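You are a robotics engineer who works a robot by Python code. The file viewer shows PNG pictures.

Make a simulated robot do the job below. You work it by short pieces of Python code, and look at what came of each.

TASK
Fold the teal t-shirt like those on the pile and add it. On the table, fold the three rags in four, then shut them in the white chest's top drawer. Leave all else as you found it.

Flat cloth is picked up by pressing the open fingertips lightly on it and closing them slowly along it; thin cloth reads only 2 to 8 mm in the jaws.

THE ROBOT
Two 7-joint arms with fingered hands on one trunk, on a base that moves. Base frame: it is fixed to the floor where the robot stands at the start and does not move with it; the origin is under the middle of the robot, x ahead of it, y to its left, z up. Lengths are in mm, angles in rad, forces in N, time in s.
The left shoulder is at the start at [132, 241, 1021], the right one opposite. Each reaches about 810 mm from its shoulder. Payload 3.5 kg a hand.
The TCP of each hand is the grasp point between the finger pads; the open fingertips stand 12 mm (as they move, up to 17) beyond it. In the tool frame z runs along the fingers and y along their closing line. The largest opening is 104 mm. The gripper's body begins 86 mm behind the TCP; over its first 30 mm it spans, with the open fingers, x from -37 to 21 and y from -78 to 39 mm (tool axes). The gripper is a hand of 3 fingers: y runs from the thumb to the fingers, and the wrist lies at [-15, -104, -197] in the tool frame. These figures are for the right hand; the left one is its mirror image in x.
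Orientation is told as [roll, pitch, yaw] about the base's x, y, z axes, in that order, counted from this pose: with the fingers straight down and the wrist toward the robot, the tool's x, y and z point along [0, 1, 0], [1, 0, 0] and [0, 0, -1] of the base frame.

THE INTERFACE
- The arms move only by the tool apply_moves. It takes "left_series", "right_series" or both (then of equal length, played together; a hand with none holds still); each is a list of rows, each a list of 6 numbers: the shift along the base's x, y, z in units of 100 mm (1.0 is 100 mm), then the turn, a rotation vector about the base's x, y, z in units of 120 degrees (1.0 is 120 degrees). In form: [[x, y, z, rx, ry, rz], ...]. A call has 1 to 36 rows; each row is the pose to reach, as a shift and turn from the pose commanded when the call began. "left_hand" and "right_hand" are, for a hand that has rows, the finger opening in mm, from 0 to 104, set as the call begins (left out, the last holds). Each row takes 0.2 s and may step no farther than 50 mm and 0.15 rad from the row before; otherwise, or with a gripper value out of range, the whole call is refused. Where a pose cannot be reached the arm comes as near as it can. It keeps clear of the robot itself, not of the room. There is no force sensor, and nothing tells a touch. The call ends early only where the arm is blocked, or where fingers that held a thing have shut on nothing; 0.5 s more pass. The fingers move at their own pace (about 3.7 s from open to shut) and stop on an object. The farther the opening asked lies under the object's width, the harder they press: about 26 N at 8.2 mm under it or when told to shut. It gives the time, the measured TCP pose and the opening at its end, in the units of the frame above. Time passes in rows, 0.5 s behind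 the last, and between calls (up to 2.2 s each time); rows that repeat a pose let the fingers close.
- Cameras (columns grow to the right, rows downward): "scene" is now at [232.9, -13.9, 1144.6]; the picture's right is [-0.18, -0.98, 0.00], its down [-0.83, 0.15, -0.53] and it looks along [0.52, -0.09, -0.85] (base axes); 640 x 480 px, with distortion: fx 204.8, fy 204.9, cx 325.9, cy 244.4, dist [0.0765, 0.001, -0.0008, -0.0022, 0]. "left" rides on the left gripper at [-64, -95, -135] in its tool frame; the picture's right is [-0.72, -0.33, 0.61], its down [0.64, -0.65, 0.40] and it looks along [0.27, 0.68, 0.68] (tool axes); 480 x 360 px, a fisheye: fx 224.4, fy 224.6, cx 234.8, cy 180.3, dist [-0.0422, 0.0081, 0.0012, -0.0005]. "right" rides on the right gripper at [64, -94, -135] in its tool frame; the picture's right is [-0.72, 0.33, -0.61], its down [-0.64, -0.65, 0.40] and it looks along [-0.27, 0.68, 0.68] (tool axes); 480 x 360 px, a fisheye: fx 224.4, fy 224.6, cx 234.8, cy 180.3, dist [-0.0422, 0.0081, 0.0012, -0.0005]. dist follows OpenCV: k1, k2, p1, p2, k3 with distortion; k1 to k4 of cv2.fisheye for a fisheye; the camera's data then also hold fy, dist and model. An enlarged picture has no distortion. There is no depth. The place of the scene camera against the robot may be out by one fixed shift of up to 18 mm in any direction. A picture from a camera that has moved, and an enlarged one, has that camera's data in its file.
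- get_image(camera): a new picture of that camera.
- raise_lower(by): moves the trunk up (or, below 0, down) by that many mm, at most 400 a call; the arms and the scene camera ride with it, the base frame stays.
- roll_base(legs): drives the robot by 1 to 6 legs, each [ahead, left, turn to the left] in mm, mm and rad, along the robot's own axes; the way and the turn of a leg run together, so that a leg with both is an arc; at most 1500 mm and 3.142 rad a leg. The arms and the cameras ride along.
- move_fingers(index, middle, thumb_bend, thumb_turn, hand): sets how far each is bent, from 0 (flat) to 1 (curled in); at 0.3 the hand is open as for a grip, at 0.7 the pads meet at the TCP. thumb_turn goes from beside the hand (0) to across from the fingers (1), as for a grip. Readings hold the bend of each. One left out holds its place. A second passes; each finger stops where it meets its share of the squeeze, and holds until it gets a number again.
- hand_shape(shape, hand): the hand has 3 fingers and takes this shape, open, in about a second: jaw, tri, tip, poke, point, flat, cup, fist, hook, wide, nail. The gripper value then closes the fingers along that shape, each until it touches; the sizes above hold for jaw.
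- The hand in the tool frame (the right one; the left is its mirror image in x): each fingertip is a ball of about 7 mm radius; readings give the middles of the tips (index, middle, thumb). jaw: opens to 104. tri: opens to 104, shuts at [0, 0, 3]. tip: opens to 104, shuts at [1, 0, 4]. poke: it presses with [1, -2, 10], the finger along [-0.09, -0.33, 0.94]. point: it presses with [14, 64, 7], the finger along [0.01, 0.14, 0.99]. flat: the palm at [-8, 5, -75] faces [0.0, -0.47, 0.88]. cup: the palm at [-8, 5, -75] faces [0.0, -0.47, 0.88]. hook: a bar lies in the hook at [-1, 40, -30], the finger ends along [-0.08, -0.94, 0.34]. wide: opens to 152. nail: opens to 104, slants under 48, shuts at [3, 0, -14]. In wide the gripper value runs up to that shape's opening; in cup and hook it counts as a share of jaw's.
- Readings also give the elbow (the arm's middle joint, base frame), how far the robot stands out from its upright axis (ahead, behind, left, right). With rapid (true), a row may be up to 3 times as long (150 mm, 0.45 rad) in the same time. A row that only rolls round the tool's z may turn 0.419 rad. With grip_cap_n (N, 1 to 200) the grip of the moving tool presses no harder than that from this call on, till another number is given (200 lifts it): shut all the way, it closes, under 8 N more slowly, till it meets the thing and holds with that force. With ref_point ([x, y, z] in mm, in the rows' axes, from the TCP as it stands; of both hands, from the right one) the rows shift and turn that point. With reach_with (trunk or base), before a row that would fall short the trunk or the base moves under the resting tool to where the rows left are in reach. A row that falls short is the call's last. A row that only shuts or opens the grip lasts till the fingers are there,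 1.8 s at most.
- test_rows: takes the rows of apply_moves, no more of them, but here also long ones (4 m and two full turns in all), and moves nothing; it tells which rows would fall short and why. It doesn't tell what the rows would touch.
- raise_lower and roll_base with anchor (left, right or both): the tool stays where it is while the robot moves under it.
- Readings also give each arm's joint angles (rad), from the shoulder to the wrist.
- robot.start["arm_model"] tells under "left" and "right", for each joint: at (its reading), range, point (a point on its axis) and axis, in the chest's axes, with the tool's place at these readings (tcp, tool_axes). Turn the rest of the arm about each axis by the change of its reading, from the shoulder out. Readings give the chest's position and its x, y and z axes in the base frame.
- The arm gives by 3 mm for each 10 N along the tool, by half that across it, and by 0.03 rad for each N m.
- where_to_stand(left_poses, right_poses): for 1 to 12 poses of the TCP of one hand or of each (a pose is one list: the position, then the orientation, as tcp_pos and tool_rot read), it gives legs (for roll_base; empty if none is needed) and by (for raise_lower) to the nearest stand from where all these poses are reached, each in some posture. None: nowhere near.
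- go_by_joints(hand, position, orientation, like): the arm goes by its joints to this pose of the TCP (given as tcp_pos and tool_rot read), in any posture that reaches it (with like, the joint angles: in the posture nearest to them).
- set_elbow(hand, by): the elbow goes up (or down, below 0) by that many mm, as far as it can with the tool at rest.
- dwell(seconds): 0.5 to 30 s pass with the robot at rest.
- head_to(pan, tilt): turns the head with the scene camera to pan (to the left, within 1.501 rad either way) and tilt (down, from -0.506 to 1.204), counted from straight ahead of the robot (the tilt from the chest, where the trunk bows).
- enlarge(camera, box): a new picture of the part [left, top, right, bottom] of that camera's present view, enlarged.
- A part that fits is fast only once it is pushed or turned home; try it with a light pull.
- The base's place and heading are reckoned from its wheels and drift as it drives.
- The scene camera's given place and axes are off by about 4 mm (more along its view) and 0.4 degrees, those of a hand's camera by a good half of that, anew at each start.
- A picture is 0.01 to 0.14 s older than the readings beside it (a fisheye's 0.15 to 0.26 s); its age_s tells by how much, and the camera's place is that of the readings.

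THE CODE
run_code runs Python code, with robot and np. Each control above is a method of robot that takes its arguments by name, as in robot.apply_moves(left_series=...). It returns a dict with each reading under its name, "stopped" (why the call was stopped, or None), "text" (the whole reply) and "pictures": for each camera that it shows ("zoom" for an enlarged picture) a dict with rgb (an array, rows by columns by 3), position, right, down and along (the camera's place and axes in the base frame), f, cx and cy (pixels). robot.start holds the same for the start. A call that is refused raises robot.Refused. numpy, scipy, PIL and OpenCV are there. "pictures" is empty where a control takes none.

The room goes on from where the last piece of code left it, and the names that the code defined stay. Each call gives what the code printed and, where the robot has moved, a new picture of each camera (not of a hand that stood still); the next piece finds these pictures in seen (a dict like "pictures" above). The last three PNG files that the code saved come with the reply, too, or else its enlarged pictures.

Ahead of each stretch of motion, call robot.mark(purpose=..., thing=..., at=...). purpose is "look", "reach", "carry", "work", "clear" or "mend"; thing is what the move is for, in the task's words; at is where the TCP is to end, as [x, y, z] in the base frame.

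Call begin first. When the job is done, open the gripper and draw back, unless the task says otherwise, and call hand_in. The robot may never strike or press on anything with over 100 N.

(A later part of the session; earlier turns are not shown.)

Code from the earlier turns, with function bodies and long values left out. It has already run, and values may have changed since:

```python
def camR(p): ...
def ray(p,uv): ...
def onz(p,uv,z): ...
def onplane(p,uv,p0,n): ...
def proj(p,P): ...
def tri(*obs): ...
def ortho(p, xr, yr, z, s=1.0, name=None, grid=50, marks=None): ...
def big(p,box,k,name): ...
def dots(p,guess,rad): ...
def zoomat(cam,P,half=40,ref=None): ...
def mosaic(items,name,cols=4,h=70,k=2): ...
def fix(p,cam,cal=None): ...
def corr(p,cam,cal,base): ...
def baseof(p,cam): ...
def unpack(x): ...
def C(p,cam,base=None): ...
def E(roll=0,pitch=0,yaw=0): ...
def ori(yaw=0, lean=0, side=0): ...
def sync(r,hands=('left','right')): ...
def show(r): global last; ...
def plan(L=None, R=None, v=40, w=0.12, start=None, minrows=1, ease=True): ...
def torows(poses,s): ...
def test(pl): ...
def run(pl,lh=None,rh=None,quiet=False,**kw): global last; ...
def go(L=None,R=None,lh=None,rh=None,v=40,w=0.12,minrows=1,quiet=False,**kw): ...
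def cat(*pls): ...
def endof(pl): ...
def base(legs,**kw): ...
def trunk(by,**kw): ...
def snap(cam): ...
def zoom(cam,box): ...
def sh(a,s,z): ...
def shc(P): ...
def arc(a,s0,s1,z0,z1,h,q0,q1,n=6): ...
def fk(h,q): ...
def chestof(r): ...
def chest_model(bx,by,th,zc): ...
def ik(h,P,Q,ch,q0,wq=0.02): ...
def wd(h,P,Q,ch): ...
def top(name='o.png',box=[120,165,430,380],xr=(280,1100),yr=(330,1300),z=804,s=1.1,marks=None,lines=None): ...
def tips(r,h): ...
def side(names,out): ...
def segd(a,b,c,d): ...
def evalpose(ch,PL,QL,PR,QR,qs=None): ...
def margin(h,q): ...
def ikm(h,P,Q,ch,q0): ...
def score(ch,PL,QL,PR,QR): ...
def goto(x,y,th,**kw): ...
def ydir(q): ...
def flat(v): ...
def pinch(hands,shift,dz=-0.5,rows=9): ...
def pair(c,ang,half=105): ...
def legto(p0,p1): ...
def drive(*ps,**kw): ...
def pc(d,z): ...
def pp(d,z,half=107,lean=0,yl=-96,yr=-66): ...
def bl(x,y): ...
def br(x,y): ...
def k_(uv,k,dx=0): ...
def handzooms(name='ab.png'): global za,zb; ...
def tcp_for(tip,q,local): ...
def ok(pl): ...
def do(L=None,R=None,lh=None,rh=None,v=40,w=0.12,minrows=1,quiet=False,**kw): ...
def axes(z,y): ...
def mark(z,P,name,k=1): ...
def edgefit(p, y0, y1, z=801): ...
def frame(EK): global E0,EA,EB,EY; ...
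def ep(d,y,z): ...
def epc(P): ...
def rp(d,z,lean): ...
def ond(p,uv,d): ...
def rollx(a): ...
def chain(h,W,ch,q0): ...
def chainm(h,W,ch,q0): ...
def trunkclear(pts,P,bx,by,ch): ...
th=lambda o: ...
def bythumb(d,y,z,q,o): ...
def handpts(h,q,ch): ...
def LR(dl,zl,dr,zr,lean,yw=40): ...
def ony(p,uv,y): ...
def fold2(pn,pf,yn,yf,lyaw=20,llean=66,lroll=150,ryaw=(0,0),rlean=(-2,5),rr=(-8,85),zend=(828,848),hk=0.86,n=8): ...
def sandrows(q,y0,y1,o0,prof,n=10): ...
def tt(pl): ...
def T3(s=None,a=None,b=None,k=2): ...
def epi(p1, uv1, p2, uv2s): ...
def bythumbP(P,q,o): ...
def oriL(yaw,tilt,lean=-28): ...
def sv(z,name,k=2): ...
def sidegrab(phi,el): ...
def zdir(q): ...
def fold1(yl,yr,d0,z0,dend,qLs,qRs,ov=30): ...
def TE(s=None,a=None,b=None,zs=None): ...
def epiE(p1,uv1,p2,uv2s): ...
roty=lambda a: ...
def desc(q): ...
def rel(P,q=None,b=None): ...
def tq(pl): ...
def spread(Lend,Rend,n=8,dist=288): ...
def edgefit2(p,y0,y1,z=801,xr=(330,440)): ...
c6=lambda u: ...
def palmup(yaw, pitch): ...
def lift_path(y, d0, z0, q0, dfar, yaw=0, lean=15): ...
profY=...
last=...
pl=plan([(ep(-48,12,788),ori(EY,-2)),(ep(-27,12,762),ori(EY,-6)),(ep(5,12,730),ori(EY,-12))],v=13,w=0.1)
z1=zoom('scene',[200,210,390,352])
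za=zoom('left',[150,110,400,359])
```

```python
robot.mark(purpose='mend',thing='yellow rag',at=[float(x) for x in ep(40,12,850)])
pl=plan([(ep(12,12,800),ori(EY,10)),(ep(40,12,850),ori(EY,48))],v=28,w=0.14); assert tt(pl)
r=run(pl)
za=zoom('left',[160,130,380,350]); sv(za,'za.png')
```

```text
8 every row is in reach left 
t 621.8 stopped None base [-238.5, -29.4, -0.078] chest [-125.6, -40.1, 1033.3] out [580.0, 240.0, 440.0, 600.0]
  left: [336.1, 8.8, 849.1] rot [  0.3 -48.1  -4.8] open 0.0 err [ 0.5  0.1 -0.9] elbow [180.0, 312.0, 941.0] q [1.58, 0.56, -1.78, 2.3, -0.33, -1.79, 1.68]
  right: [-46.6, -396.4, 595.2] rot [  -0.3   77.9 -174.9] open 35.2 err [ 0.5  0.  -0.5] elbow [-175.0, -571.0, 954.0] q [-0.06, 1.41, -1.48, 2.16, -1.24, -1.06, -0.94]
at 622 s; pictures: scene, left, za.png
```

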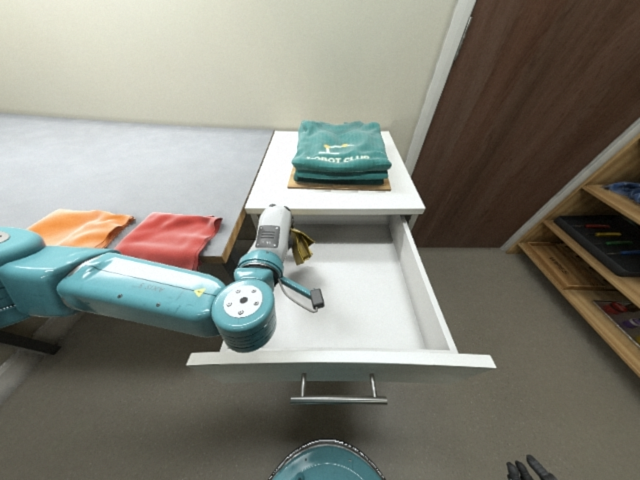

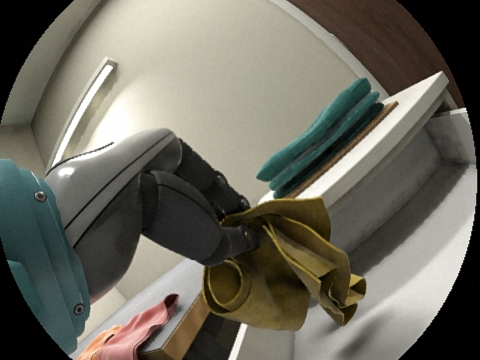

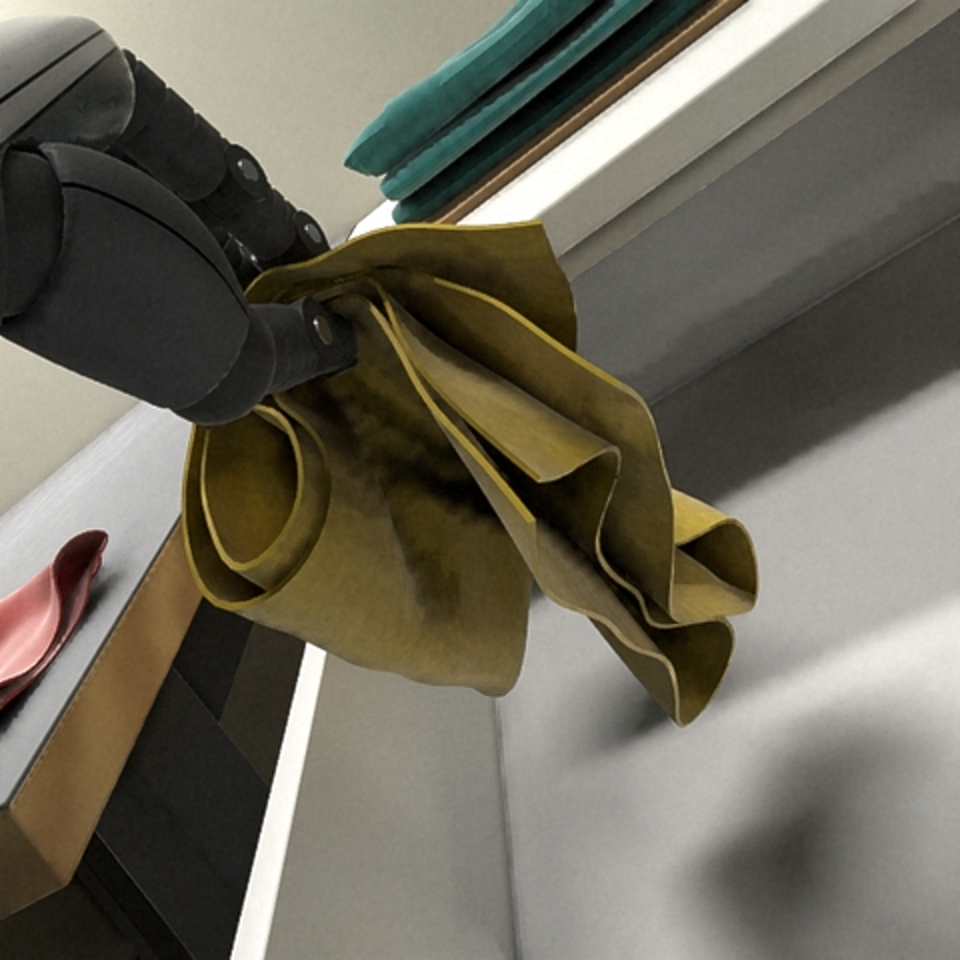

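```python
import inspect
s0=snap('scene'); a0=snap('left'); b0=snap('right')
from PIL import Image
Image.fromarray(s0['rgb']).resize((1280,960),Image.LANCZOS).save('s.png')
Image.fromarray(np.hstack([a0['rgb'],b0['rgb']])).resize((1920,720),Image.LANCZOS).save('ab.png')
print(profY)
```

```text
[(0, 4, 741), (0.3, 4, 746), (0.6, 1, 753), (1.1, -8, 765), (1.6, -18, 779), (2.1, -24, 791), (2.6, -25, 799), (3.0, -24, 802.5), (3.4, -24, 804)]
at 624 s; pictures: s.png, ab.png
```

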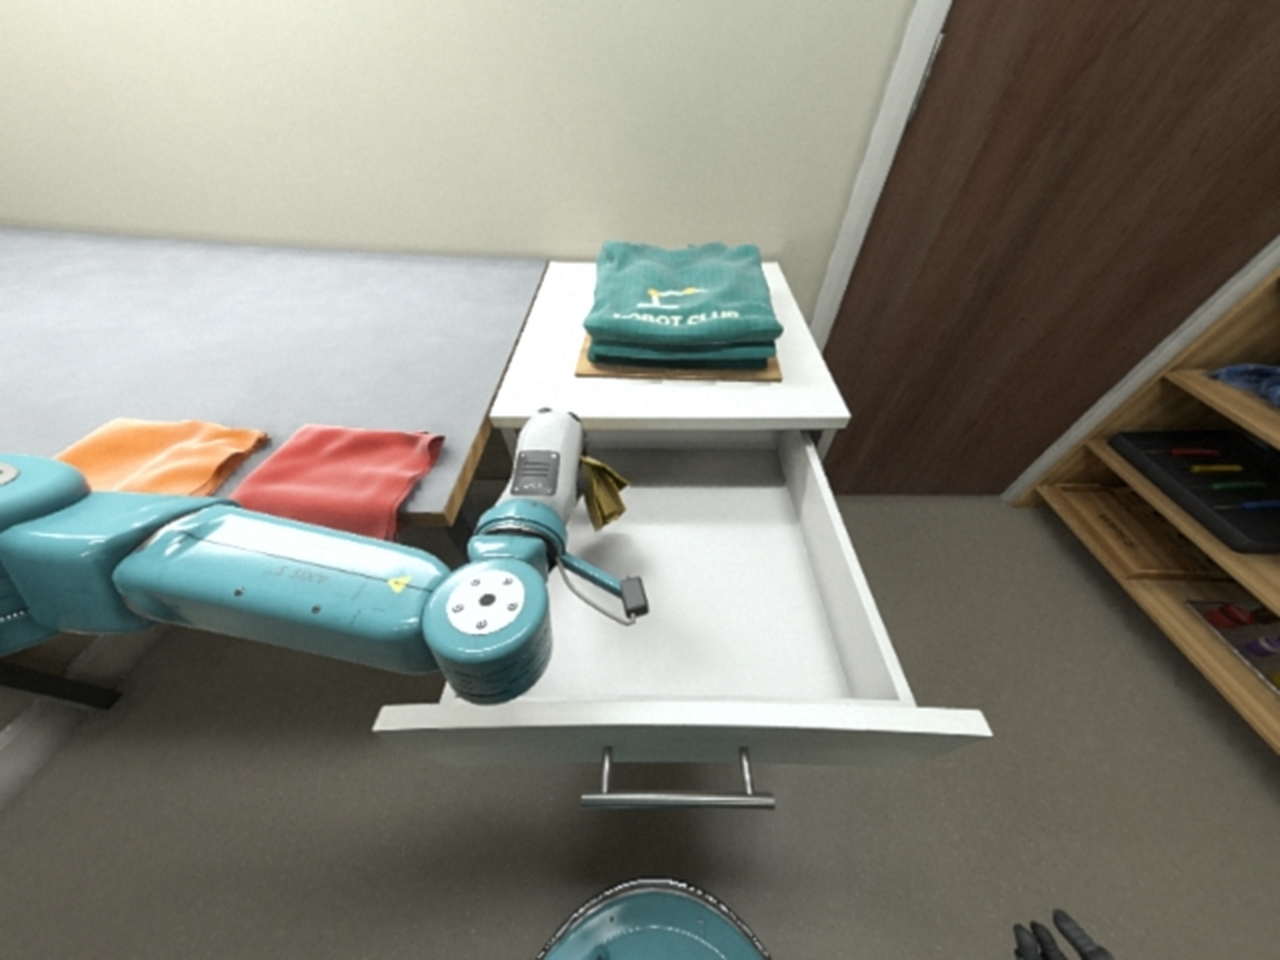

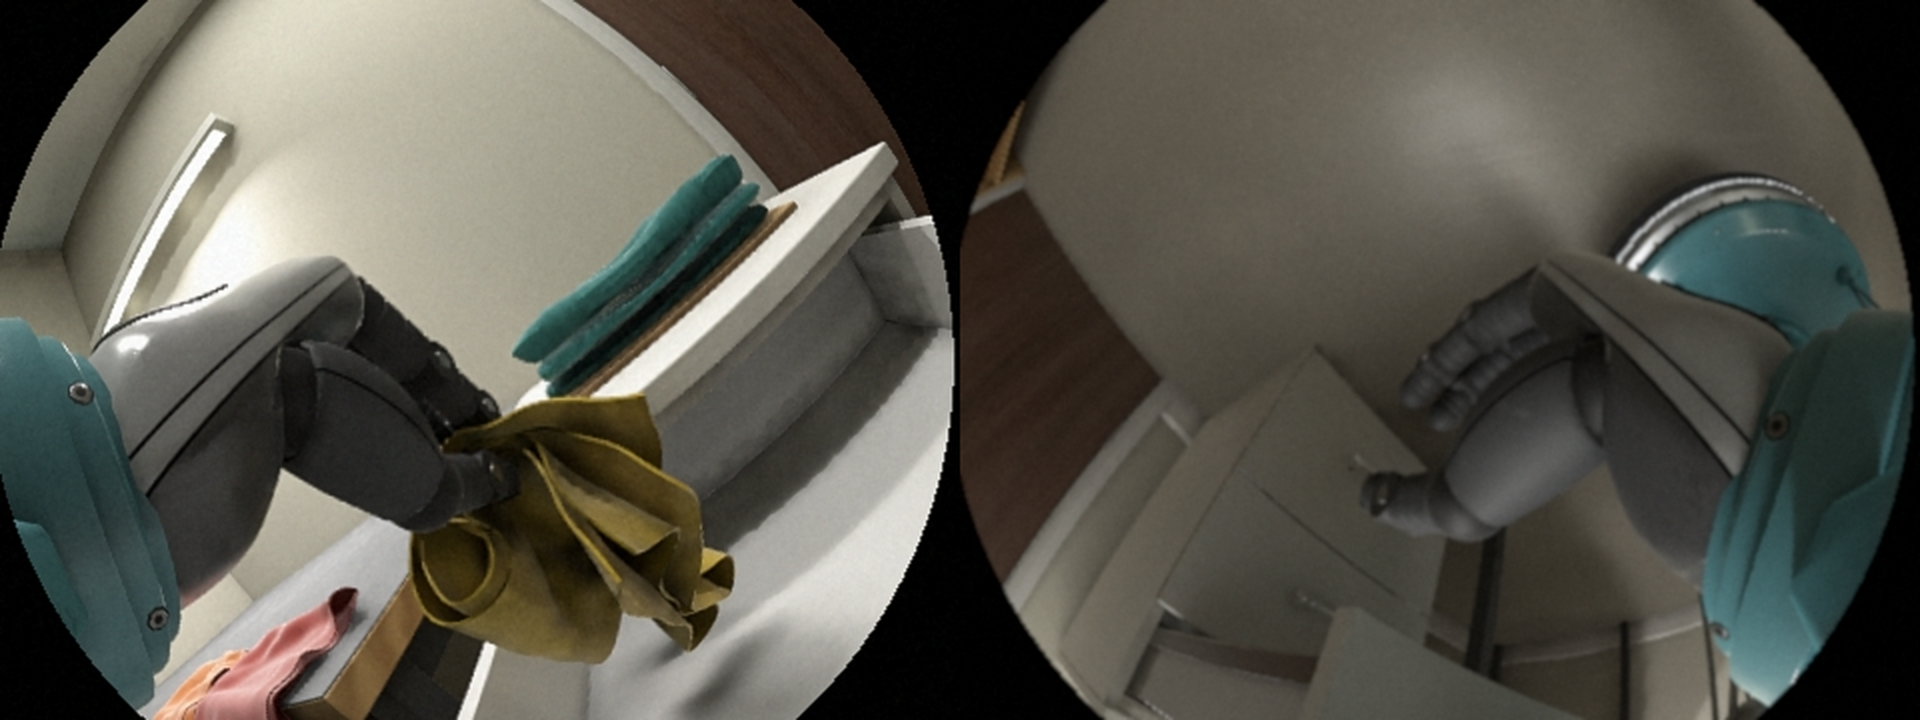

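```python
q=ori(EY,20)
W1=[(ep(-75,12,812),q)]
W2=[(ep(-30,12,790),q),(ep(20,12,763),q),(ep(65,12,728),q),(ep(98,12,692),q),(ep(110,12,672),q)]
pl=plan(L=W1+W2,v=18); print(tt(pl))
ch=chestof(last)
print(chainm('left',W1+W2,ch,np.array(last['left_joint angles'])))
```

```text
20 left hand would fall short: row 3, 4, 5, 6, 7, 8 (row 3: joint 4, 6 at its end (1 is at the shoulder); short by 12.0 mm and 0.035 rad; another posture of the arm reaches the last pose; with reach_with the robot looks for a place from which the rows are in reach) left 
False
[(array([ 2.2,  0.2, -2.2,  2.5,  0.7, -1.7,  2.4]), np.float64(-0.12610956716792188), array([[ -92.6,  131.3, 1027.2],
       [ -87.2,  198.1, 1027.2],
       [  -3.4,  211.7, 1058.4],
       [ 201. ,  219.3, 1118.2],
       [ 172.9,  147.7, 1065. ],
       [  64.9,   31.4,  961.8],
       [ 110.5,   29.7,  931.1]])), (array([ 2.1,  0.4, -2.2,  2.4,  0.5, -1.7,  2.2]), np.float64(0.09477411530106972), array([[ -92.6,  131.3, 1027.2],
       [ -87.2,  198.1, 1027.2],
       [  -2.9,  225.5, 1045.2],
       [ 204.3,  266.1, 1073.8],
       [ 188.9,  186.8, 1026.6],
       [ 101.9,   42.8,  939.8],
       [ 147.8,   39.1,  909.7]])), (array([ 1.9,  0.5, -2.1,  2.2,  0.4, -1.5,  2. ]), np.float64(0.2894644426195283), array([[ -92.6,  131.3, 1027.2],
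       [ -87.2,  198.1, 1027.2],
       [  -3.5,  232.1, 1031.9],
       [ 202.1,  288. , 1029.6],
       [ 204.6,  204.5,  987.6],
       [ 151.7,   38.8,  912.8],
       [ 197.7,   35. ,  882.7]])), (array([ 1.8,  0.5, -2.1,  2. ,  0.3, -1.4,  2. ]), np.float64(0.4999667076562928), array([[ -92.6,  131.3, 1027.2],
       [ -87.2,  198.1, 1027.2],
       [  -3. ,  231.2, 1024.4],
       [ 202.1,  284.9, 1003.7],
       [ 219.3,  204.7,  958.8],
       [ 196.5,   35.1,  877.8],
       [ 242.5,   31.4,  847.7]])), (array([ 1.8,  0.4, -2.1,  1.8,  0.2, -1.2,  2. ]), np.float64(0.4999838480677483), array([[ -92.6,  131.3, 1027.2],
       [ -87.2,  198.1, 1027.2],
       [  -2.4,  228.1, 1017.4],
       [ 202.1,  274.3,  979.8],
       [ 229.8,  199.3,  931.1],
       [ 229.4,   32.4,  841.8],
       [ 275.4,   28.7,  811.7]])), (array([ 1.7,  0.4, -2.1,  1.7,  0.2, -1.2,  2. ]), np.float64(0.49999274065118016), array([[ -92.6,  131.3, 1027.2],
       [ -87.2,  198.1, 1027.2],
       [  -2.3,  226.2, 1013.4],
       [ 201.2,  267.7,  966.2],
       [ 232.8,  195.7,  915.5],
       [ 241.4,   31.5,  821.8],
       [ 287.3,   27.7,  791.8]]))]
at 624 s; pictures: scene
```

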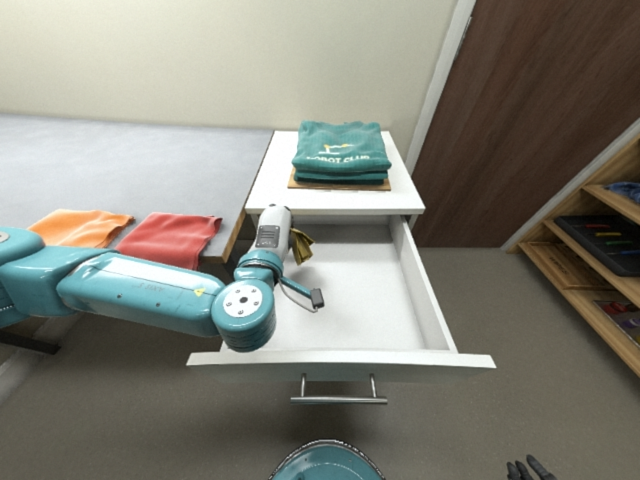

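```python
bx,by,bt=last['robot x, y, heading']
for zc in [1033,1070,1100,1140]:
    ch_=chest_model(bx,by,bt,zc)
    for d0,l0 in [(-75,20),(-60,15),(-50,12),(-40,20)]:
        W=[(ep(d0,12,812),ori(EY,l0)),(ep(30,12,763),ori(EY,15)),(ep(125,12,672),ori(EY,20))]
        o=chainm('left',W,ch_,np.array(last['left_joint angles']))
        print(zc,d0,l0,[round(float(x[1]),2) for x in o],o[0][0].round(2))
for d0,l0 in [(-60,15),(-50,12),(-40,20),(-45,15)]:
    W=[(ep(d0,12,808),ori(EY,l0)),(ep(30,12,763),ori(EY,15)),(ep(125,12,672),ori(EY,20))]
    tt(plan(L=W,v=18))
```

```text
1033 -75 20 [-0.09, 0.37, 0.52] [ 2.3  0.2 -2.2  2.5  0.7 -1.7  2.4]
1033 -60 15 [0.03, 0.37, 0.71] [ 1.9  0.5 -1.8  2.5  0.6 -1.8  2. ]
1033 -50 12 [0.08, 0.37, 0.67] [ 2.   0.5 -1.9  2.4  0.7 -1.6  2. ]
1033 -40 20 [0.06, 0.37, 0.68] [ 1.9  0.5 -1.9  2.5  0.5 -1.8  2. ]
1070 -75 20 [0.05, 0.48, 0.64] [ 1.8  0.4 -2.   2.5  0.3 -1.8  2.1]
1070 -60 15 [0.11, 0.48, 0.58] [ 1.9  0.5 -2.   2.4  0.5 -1.7  2.1]
1070 -50 12 [0.16, 0.48, 0.62] [ 1.9  0.5 -1.9  2.4  0.5 -1.6  2. ]
1070 -40 20 [0.15, 0.48, 0.51] [ 1.9  0.4 -2.1  2.4  0.4 -1.7  2.1]
1100 -75 20 [0.13, 0.58, 0.68] [ 1.7  0.5 -2.   2.4  0.2 -1.8  2. ]
1100 -60 15 [0.19, 0.5, 0.54] [ 1.9  0.4 -2.1  2.3  0.4 -1.6  2.1]
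1100 -50 12 [0.24, 0.58, 0.64] [ 1.7  0.5 -1.9  2.3  0.4 -1.6  1.9]
1100 -40 20 [0.23, 0.58, 0.7] [ 1.6  0.5 -1.9  2.3  0.2 -1.7  1.9]
1140 -75 20 [0.26, 0.72, 0.63] [ 1.1  0.6 -1.6  2.2 -0.1 -1.7  1.6]
1140 -60 15 [0.31, 0.64, 0.61] [ 1.5  0.5 -1.9  2.2  0.2 -1.6  1.9]
1140 -50 12 [0.36, 0.6, 0.61] [ 1.6  0.5 -1.9  2.2  0.3 -1.5  1.9]
1140 -40 20 [0.36, 0.67, 0.62] [ 1.4  0.5 -1.9  2.1  0.1 -1.6  1.9]
19 left hand would fall short: row 4, 5 (row 4: joint 4, 6 at its end (1 is at the shoulder); short by 12.0 mm and 0.07 rad; another posture of the arm reaches the last pose; with reach_with the robot looks for a place from which the rows are in reach) left 
18 every row is in reach left 
17 every row is in reach left 
18 every row is in reach left
at 624 s; pictures: scene
```

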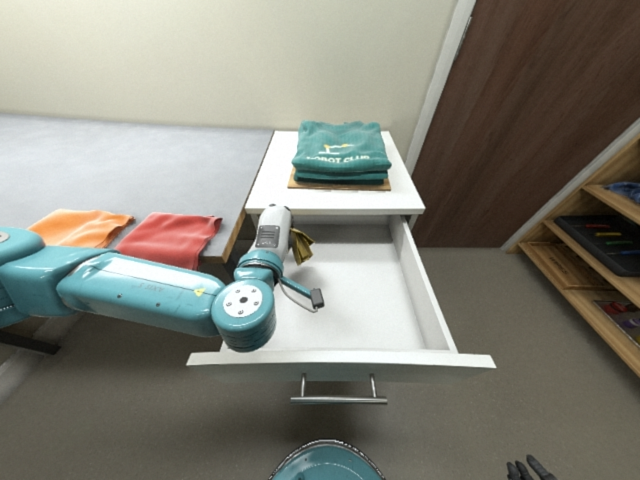

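```python
q=ori(EY,16)
P=ep(-43,12,806)
robot.mark(purpose='carry',thing='yellow rag',at=ep(120,12,672).round().tolist())
r=do(L=[(ep(0,12,835),ori(EY,32)),(P,q)],v=18,w=0.09)
z1=zoom('scene',[230,190,410,370]); za=snap('left')
Image.fromarray(z1['rgb']).save('s.png')
Image.fromarray(za['rgb']).resize((960,720),Image.LANCZOS).save('ab.png')
```

```text
t 626.0 stopped None base [-238.5, -29.4, -0.078] chest [-125.4, -40.2, 1032.9] out [520.0, 240.0, 430.0, 600.0]
  left: [253.2, 15.5, 804.8] rot [  0.  -16.1  -4.8] open 0.0 err [ 0.4  0.  -1.2] elbow [178.0, 310.0, 931.0] q [1.52, 0.55, -1.51, 2.46, 0.33, -1.9, 1.62]
  right: [-46.6, -396.4, 595.2] rot [  -0.3   77.9 -174.9] open 35.2 err [ 0.5  0.  -0.5] elbow [-175.0, -571.0, 954.0] q [-0.06, 1.41, -1.48, 2.16, -1.24, -1.06, -0.94]
at 626 s; pictures: scene, left, s.png, ab.png
```

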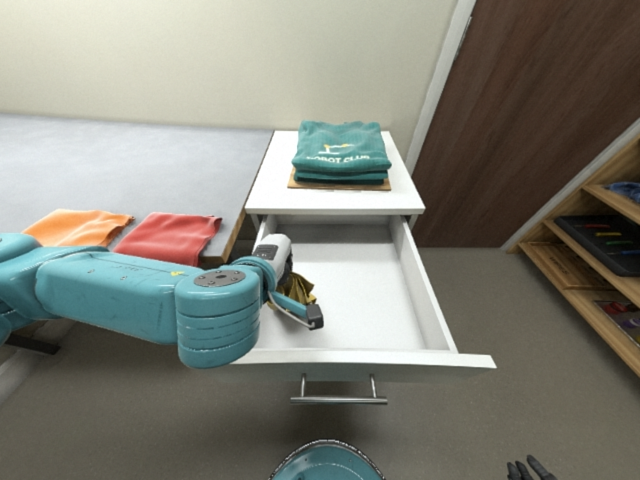

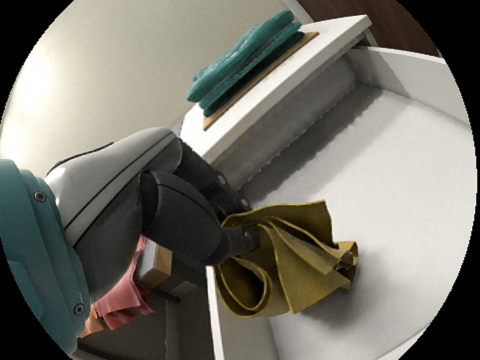

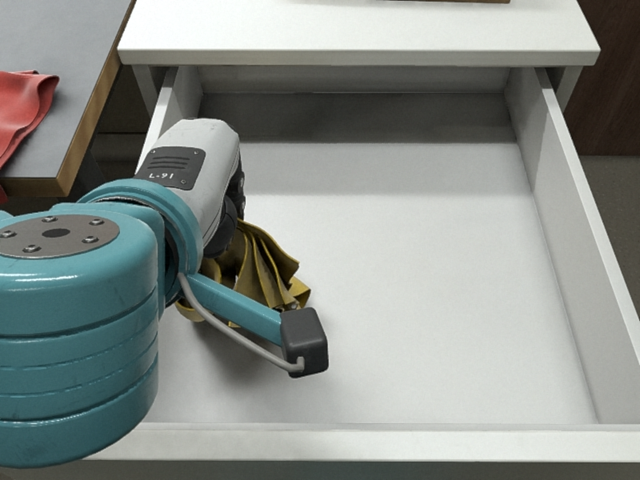

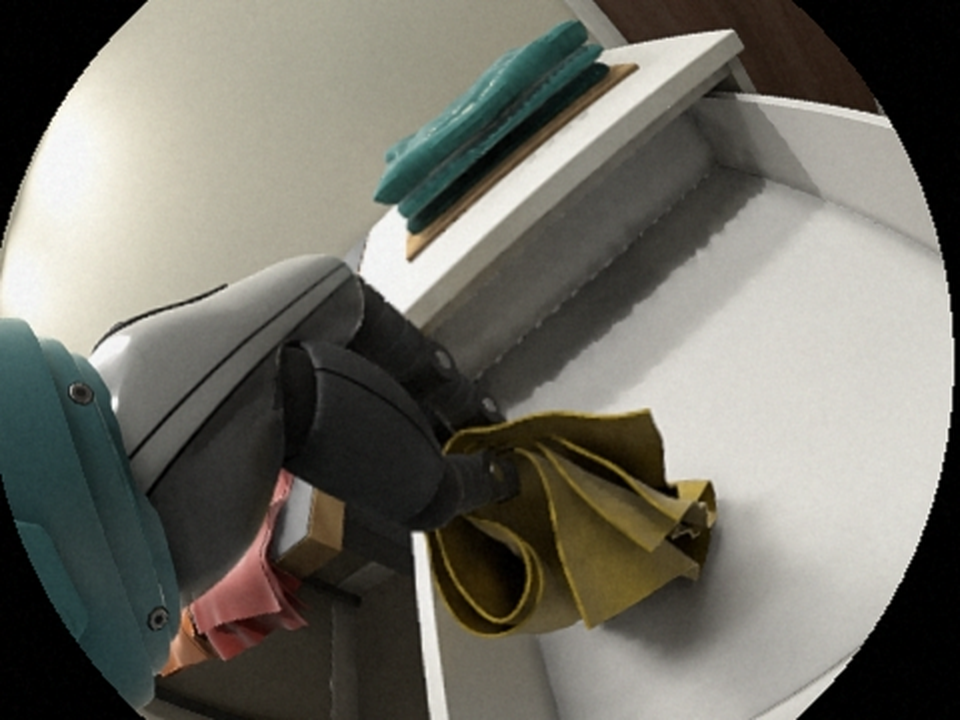

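```python
q=ori(EY,16)
r=do(L=[(ep(-22,12,788),q),(ep(20,12,765),q),(ep(62,12,733),q)],v=14)
z1=zoom('scene',[230,190,410,370]); za=snap('left')
Image.fromarray(z1['rgb']).save('s.png')
Image.fromarray(za['rgb']).resize((960,720),Image.LANCZOS).save('ab.png')
```

```text
t 630.3 stopped None base [-238.5, -29.4, -0.078] chest [-125.2, -40.2, 1032.3] out [620.0, 240.0, 430.0, 600.0]
  left: [358.0, 7.9, 732.1] rot [  0.  -16.2  -4.7] open 0.0 err [ 0.5  1.  -0.9] elbow [170.0, 313.0, 914.0] q [1.46, 0.56, -1.56, 2.01, 0.22, -1.46, 1.53]
  right: [-46.6, -396.4, 595.3] rot [  -0.3   77.9 -174.8] open 35.2 err [ 0.5  0.  -0.4] elbow [-174.0, -572.0, 954.0] q [-0.06, 1.41, -1.48, 2.16, -1.24, -1.06, -0.94]
at 631 s; pictures: scene, left, s.png, ab.png
```

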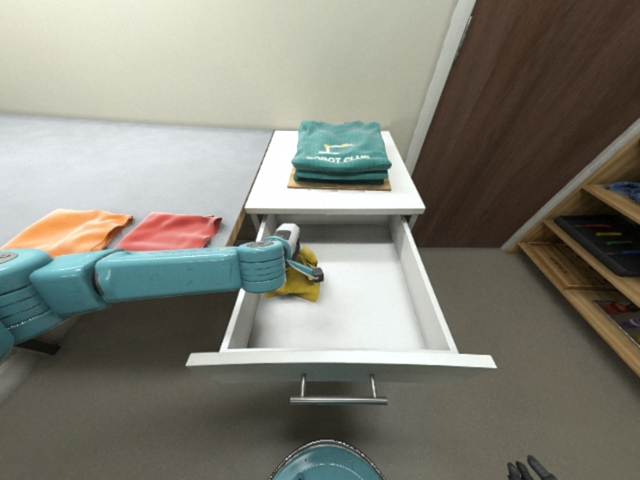

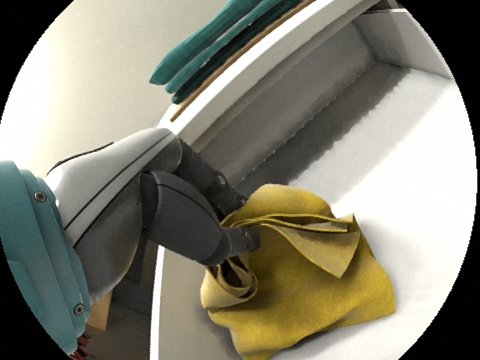

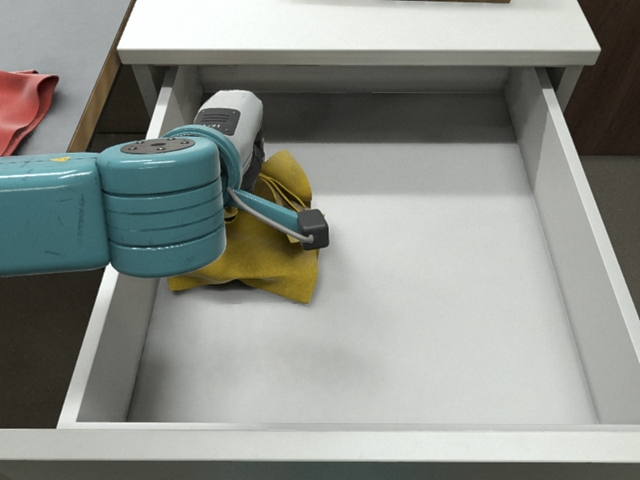

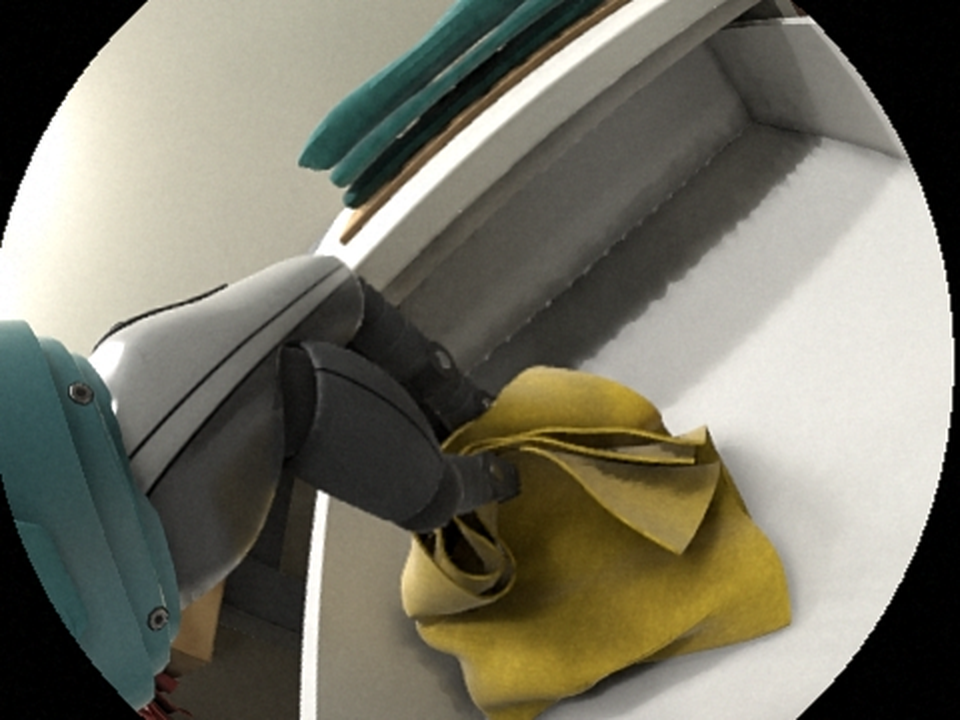

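```python
z1=zoom('scene',[255,230,345,310]); za=zoom('left',[190,150,410,360])
Image.fromarray(z1['rgb']).resize((z1['rgb'].shape[1]*2,z1['rgb'].shape[0]*2),Image.LANCZOS).save('s.png')
Image.fromarray(za['rgb']).resize((za['rgb'].shape[1]*2,za['rgb'].shape[0]*2),Image.LANCZOS).save('ab.png')
print(z1['rgb'].shape,za['rgb'].shape)
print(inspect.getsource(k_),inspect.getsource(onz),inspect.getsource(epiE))
```

```text
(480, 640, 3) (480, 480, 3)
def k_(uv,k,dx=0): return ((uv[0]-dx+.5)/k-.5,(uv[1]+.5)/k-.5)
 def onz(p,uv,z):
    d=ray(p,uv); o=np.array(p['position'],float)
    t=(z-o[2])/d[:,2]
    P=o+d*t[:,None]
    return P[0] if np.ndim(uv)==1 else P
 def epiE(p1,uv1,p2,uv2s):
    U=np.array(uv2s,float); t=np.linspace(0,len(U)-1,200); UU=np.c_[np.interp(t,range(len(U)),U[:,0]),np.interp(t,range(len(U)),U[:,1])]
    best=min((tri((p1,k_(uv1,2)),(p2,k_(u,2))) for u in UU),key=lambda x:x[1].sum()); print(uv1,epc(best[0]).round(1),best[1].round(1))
at 631 s; pictures: s.png, ab.png
```

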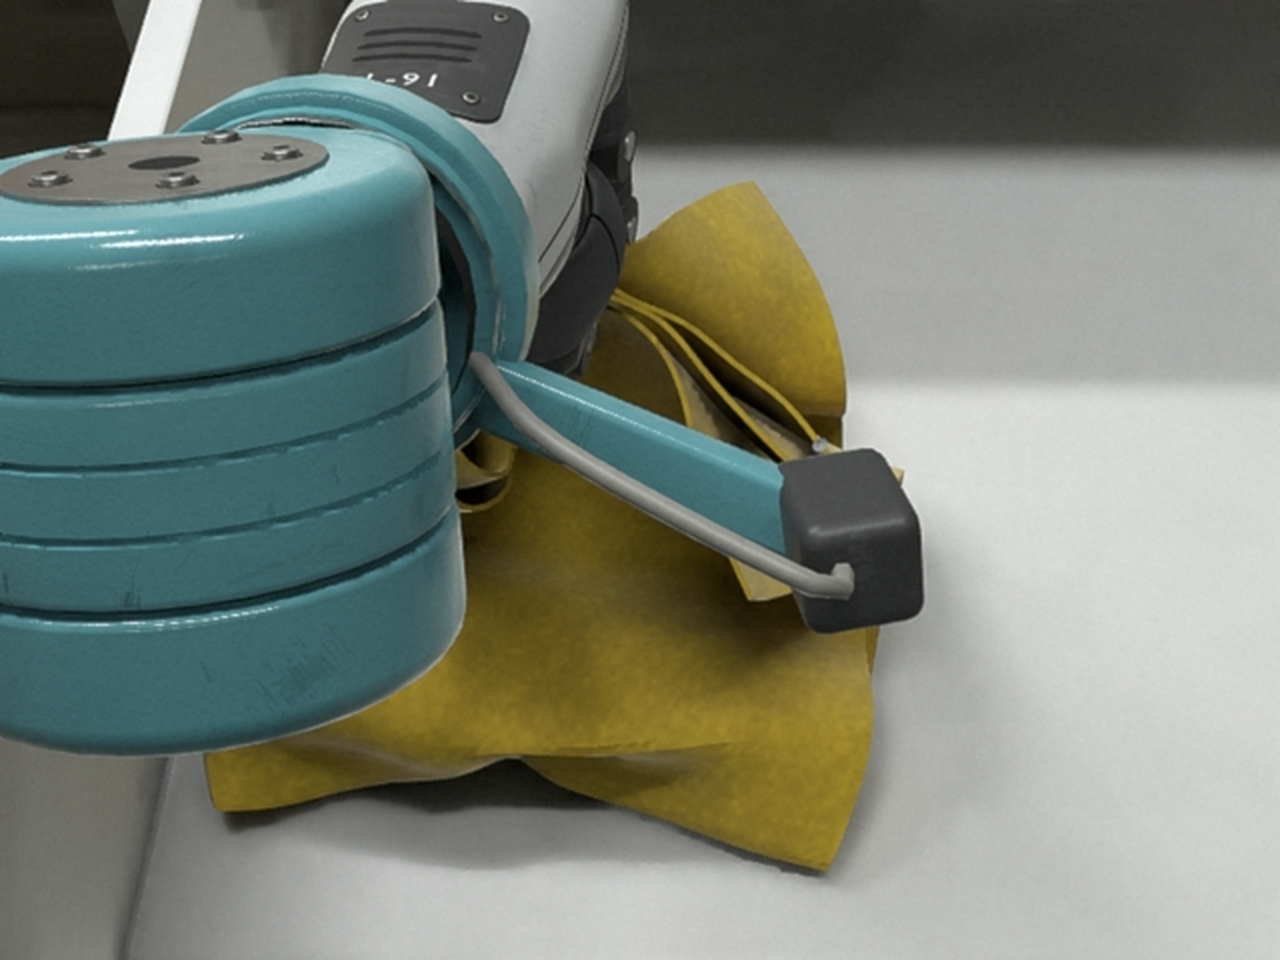

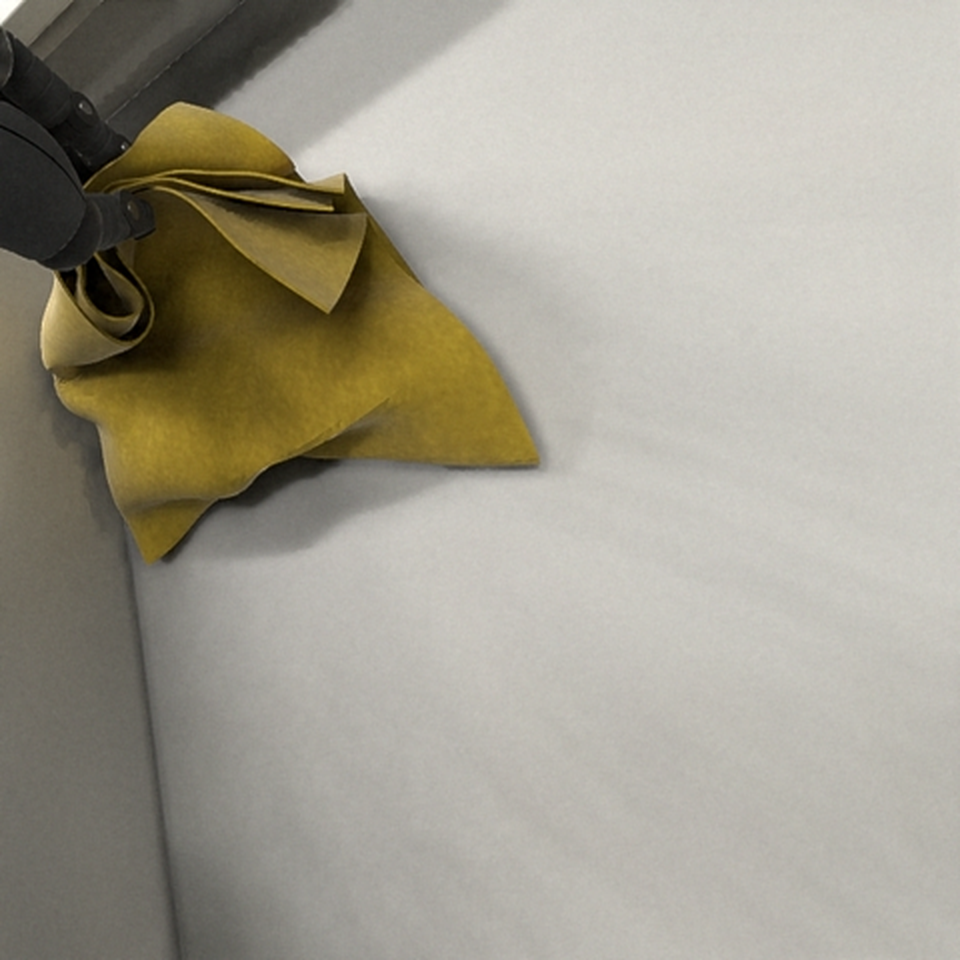

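```python
TE((755,182),(180,103)); TE((843,415),(296,168)); TE((828,870),(540,463)); TE((215,808),(150,564)); TE((752,600),(330,313)); TE((903,470),(344,175));TE((632,247),(133,143))
print(epc(onz(z1,k_((828,870),2),647)),epc(onz(z1,k_((215,808),2),647)))
```

```text
[102.8 -23.1 718.1] [0.6 0.6]
[ 84.1 -43.1 650.7] [0.6 0.6]
[-41.1 -43.1 658.8] [0.1 0.1]
[-28.1  90.2 658.6] [1.6 1.6]
[-19.1 -30.7 731.8] [0.4 0.4]
[ 62.2 -58.2 656.5] [1.4 1.4]
[ 61.8  -2.4 745.3] [1.7 1.7]
[-35.4 -42.6 647. ] [-20.6  94.9 647. ]
at 631 s; pictures: none, as the robot has not moved
```

```python
q=ori(EY,16)
r=do(L=[(ep(82,10,711),q),(ep(97,10,688),q),(ep(103,10,672),q)],v=10)
z1=zoom('scene',[255,220,345,300]); za=zoom('left',[190,130,430,360])
Image.fromarray(z1['rgb']).resize((z1['rgb'].shape[1]*2,z1['rgb'].shape[0]*2),Image.LANCZOS).save('s.png')
Image.fromarray(za['rgb']).resize((za['rgb'].shape[1]*2,za['rgb'].shape[0]*2),Image.LANCZOS).save('ab.png')
```

```text
t 632.8 stopped None base [-238.5, -29.4, -0.078] chest [-125.4, -40.2, 1032.8] out [660.0, 240.0, 410.0, 600.0]
  left: [398.2, 2.0, 671.3] rot [  0.  -16.2  -4.7] open 0.0 err [ 0.   0.4 -0.7] elbow [168.0, 292.0, 892.0] q [1.38, 0.48, -1.59, 1.73, 0.14, -1.25, 1.55]
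  right: [-46.6, -396.5, 595.3] rot [  -0.3   77.9 -174.8] open 35.2 err [ 0.5 -0.1 -0.4] elbow [-175.0, -571.0, 954.0] q [-0.06, 1.41, -1.48, 2.16, -1.24, -1.06, -0.94]
at 633 s; pictures: scene, left, s.png, ab.png
```

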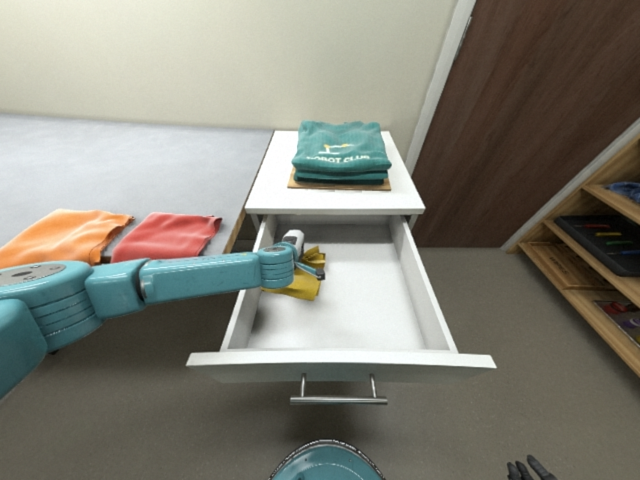

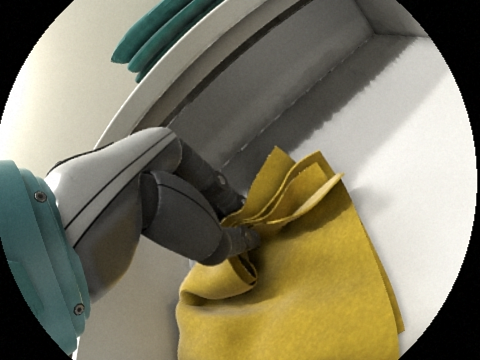

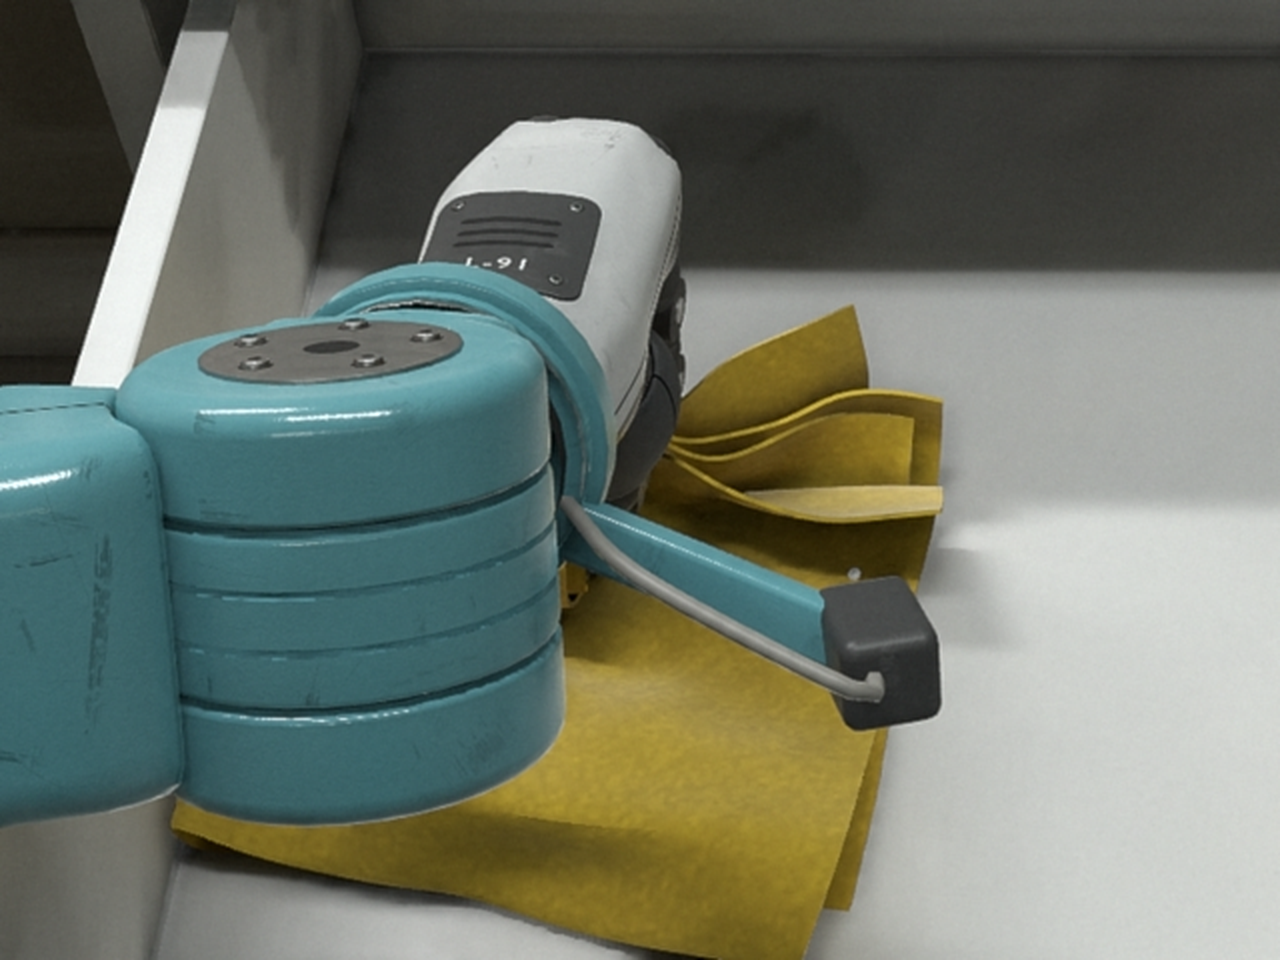

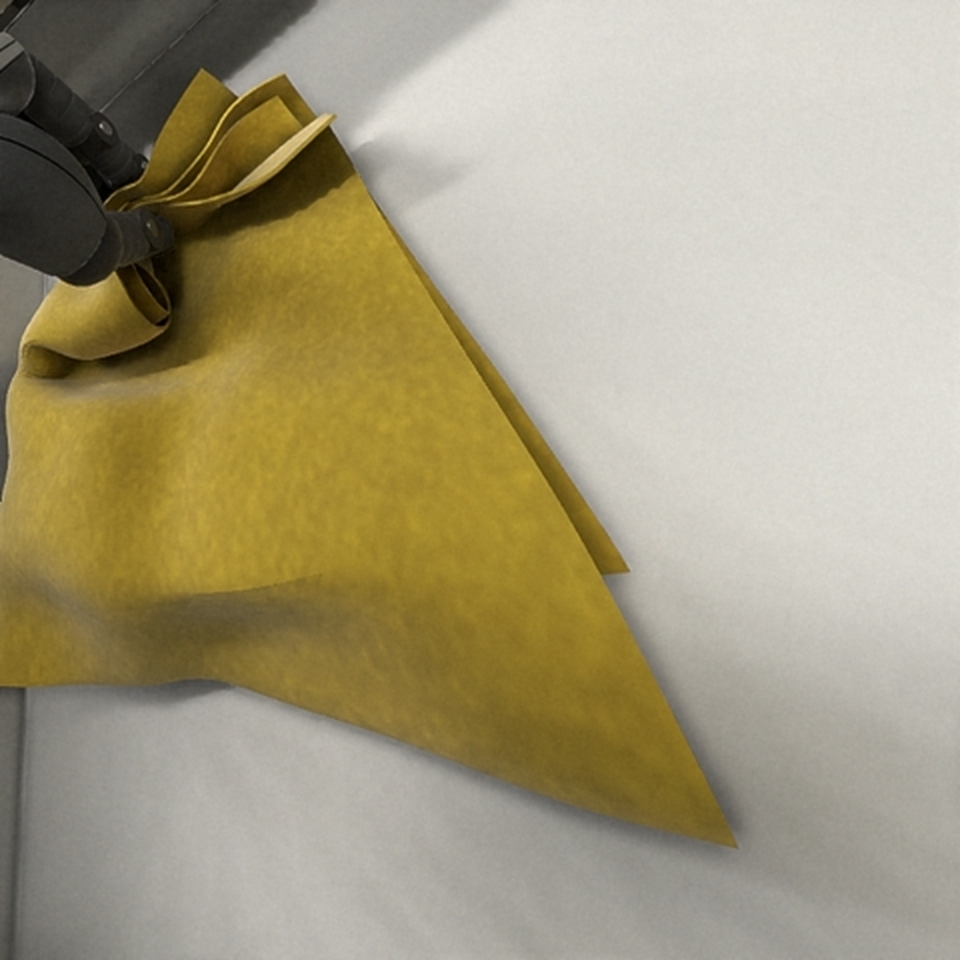

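```python
q=ori(EY,16)
robot.mark(purpose='clear',thing='yellow rag',at=ep(140,28,676).round().tolist())
rows=[]
for i,t in enumerate(np.arange(1,9)*0.2):
    o=min(28*t,30)
    rows.append(bythumb(np.interp(t,[0,0.6,1.6],[92,94,117]),np.interp(t,[0,0.6,1.6],[10,12,30]),np.interp(t,[0,1.6],[666,666]),q,o))
print(epc(rows[-1][0]).round())
pl={'left':rows}; ok(pl); r=run(pl,lh=30)
z1=zoom('scene',[255,220,345,300]); za=zoom('left',[170,130,430,360])
Image.fromarray(z1['rgb']).resize((z1['rgb'].shape[1]*2,z1['rgb'].shape[0]*2),Image.LANCZOS).save('s.png')
Image.fromarray(za['rgb']).resize((za['rgb'].shape[1]*2,za['rgb'].shape[0]*2),Image.LANCZOS).save('ab.png')
```

```text
[138.  30. 675.]
t 635.7 stopped None base [-238.5, -29.4, -0.078] chest [-125.4, -40.2, 1032.9] out [710.0, 240.0, 420.0, 600.0]
  left: [435.4, 19.4, 674.5] rot [  0.  -16.2  -4.7] open 31.0 err [ 0.4  0.8 -0.7] elbow [172.0, 295.0, 904.0] q [1.43, 0.49, -1.59, 1.62, 0.2, -1.13, 1.5]
  right: [-46.6, -396.5, 595.2] rot [  -0.3   77.9 -174.9] open 35.2 err [ 0.5 -0.1 -0.5] elbow [-175.0, -571.0, 954.0] q [-0.06, 1.41, -1.48, 2.16, -1.24, -1.06, -0.94]
at 636 s; pictures: scene, left, s.png, ab.png
```

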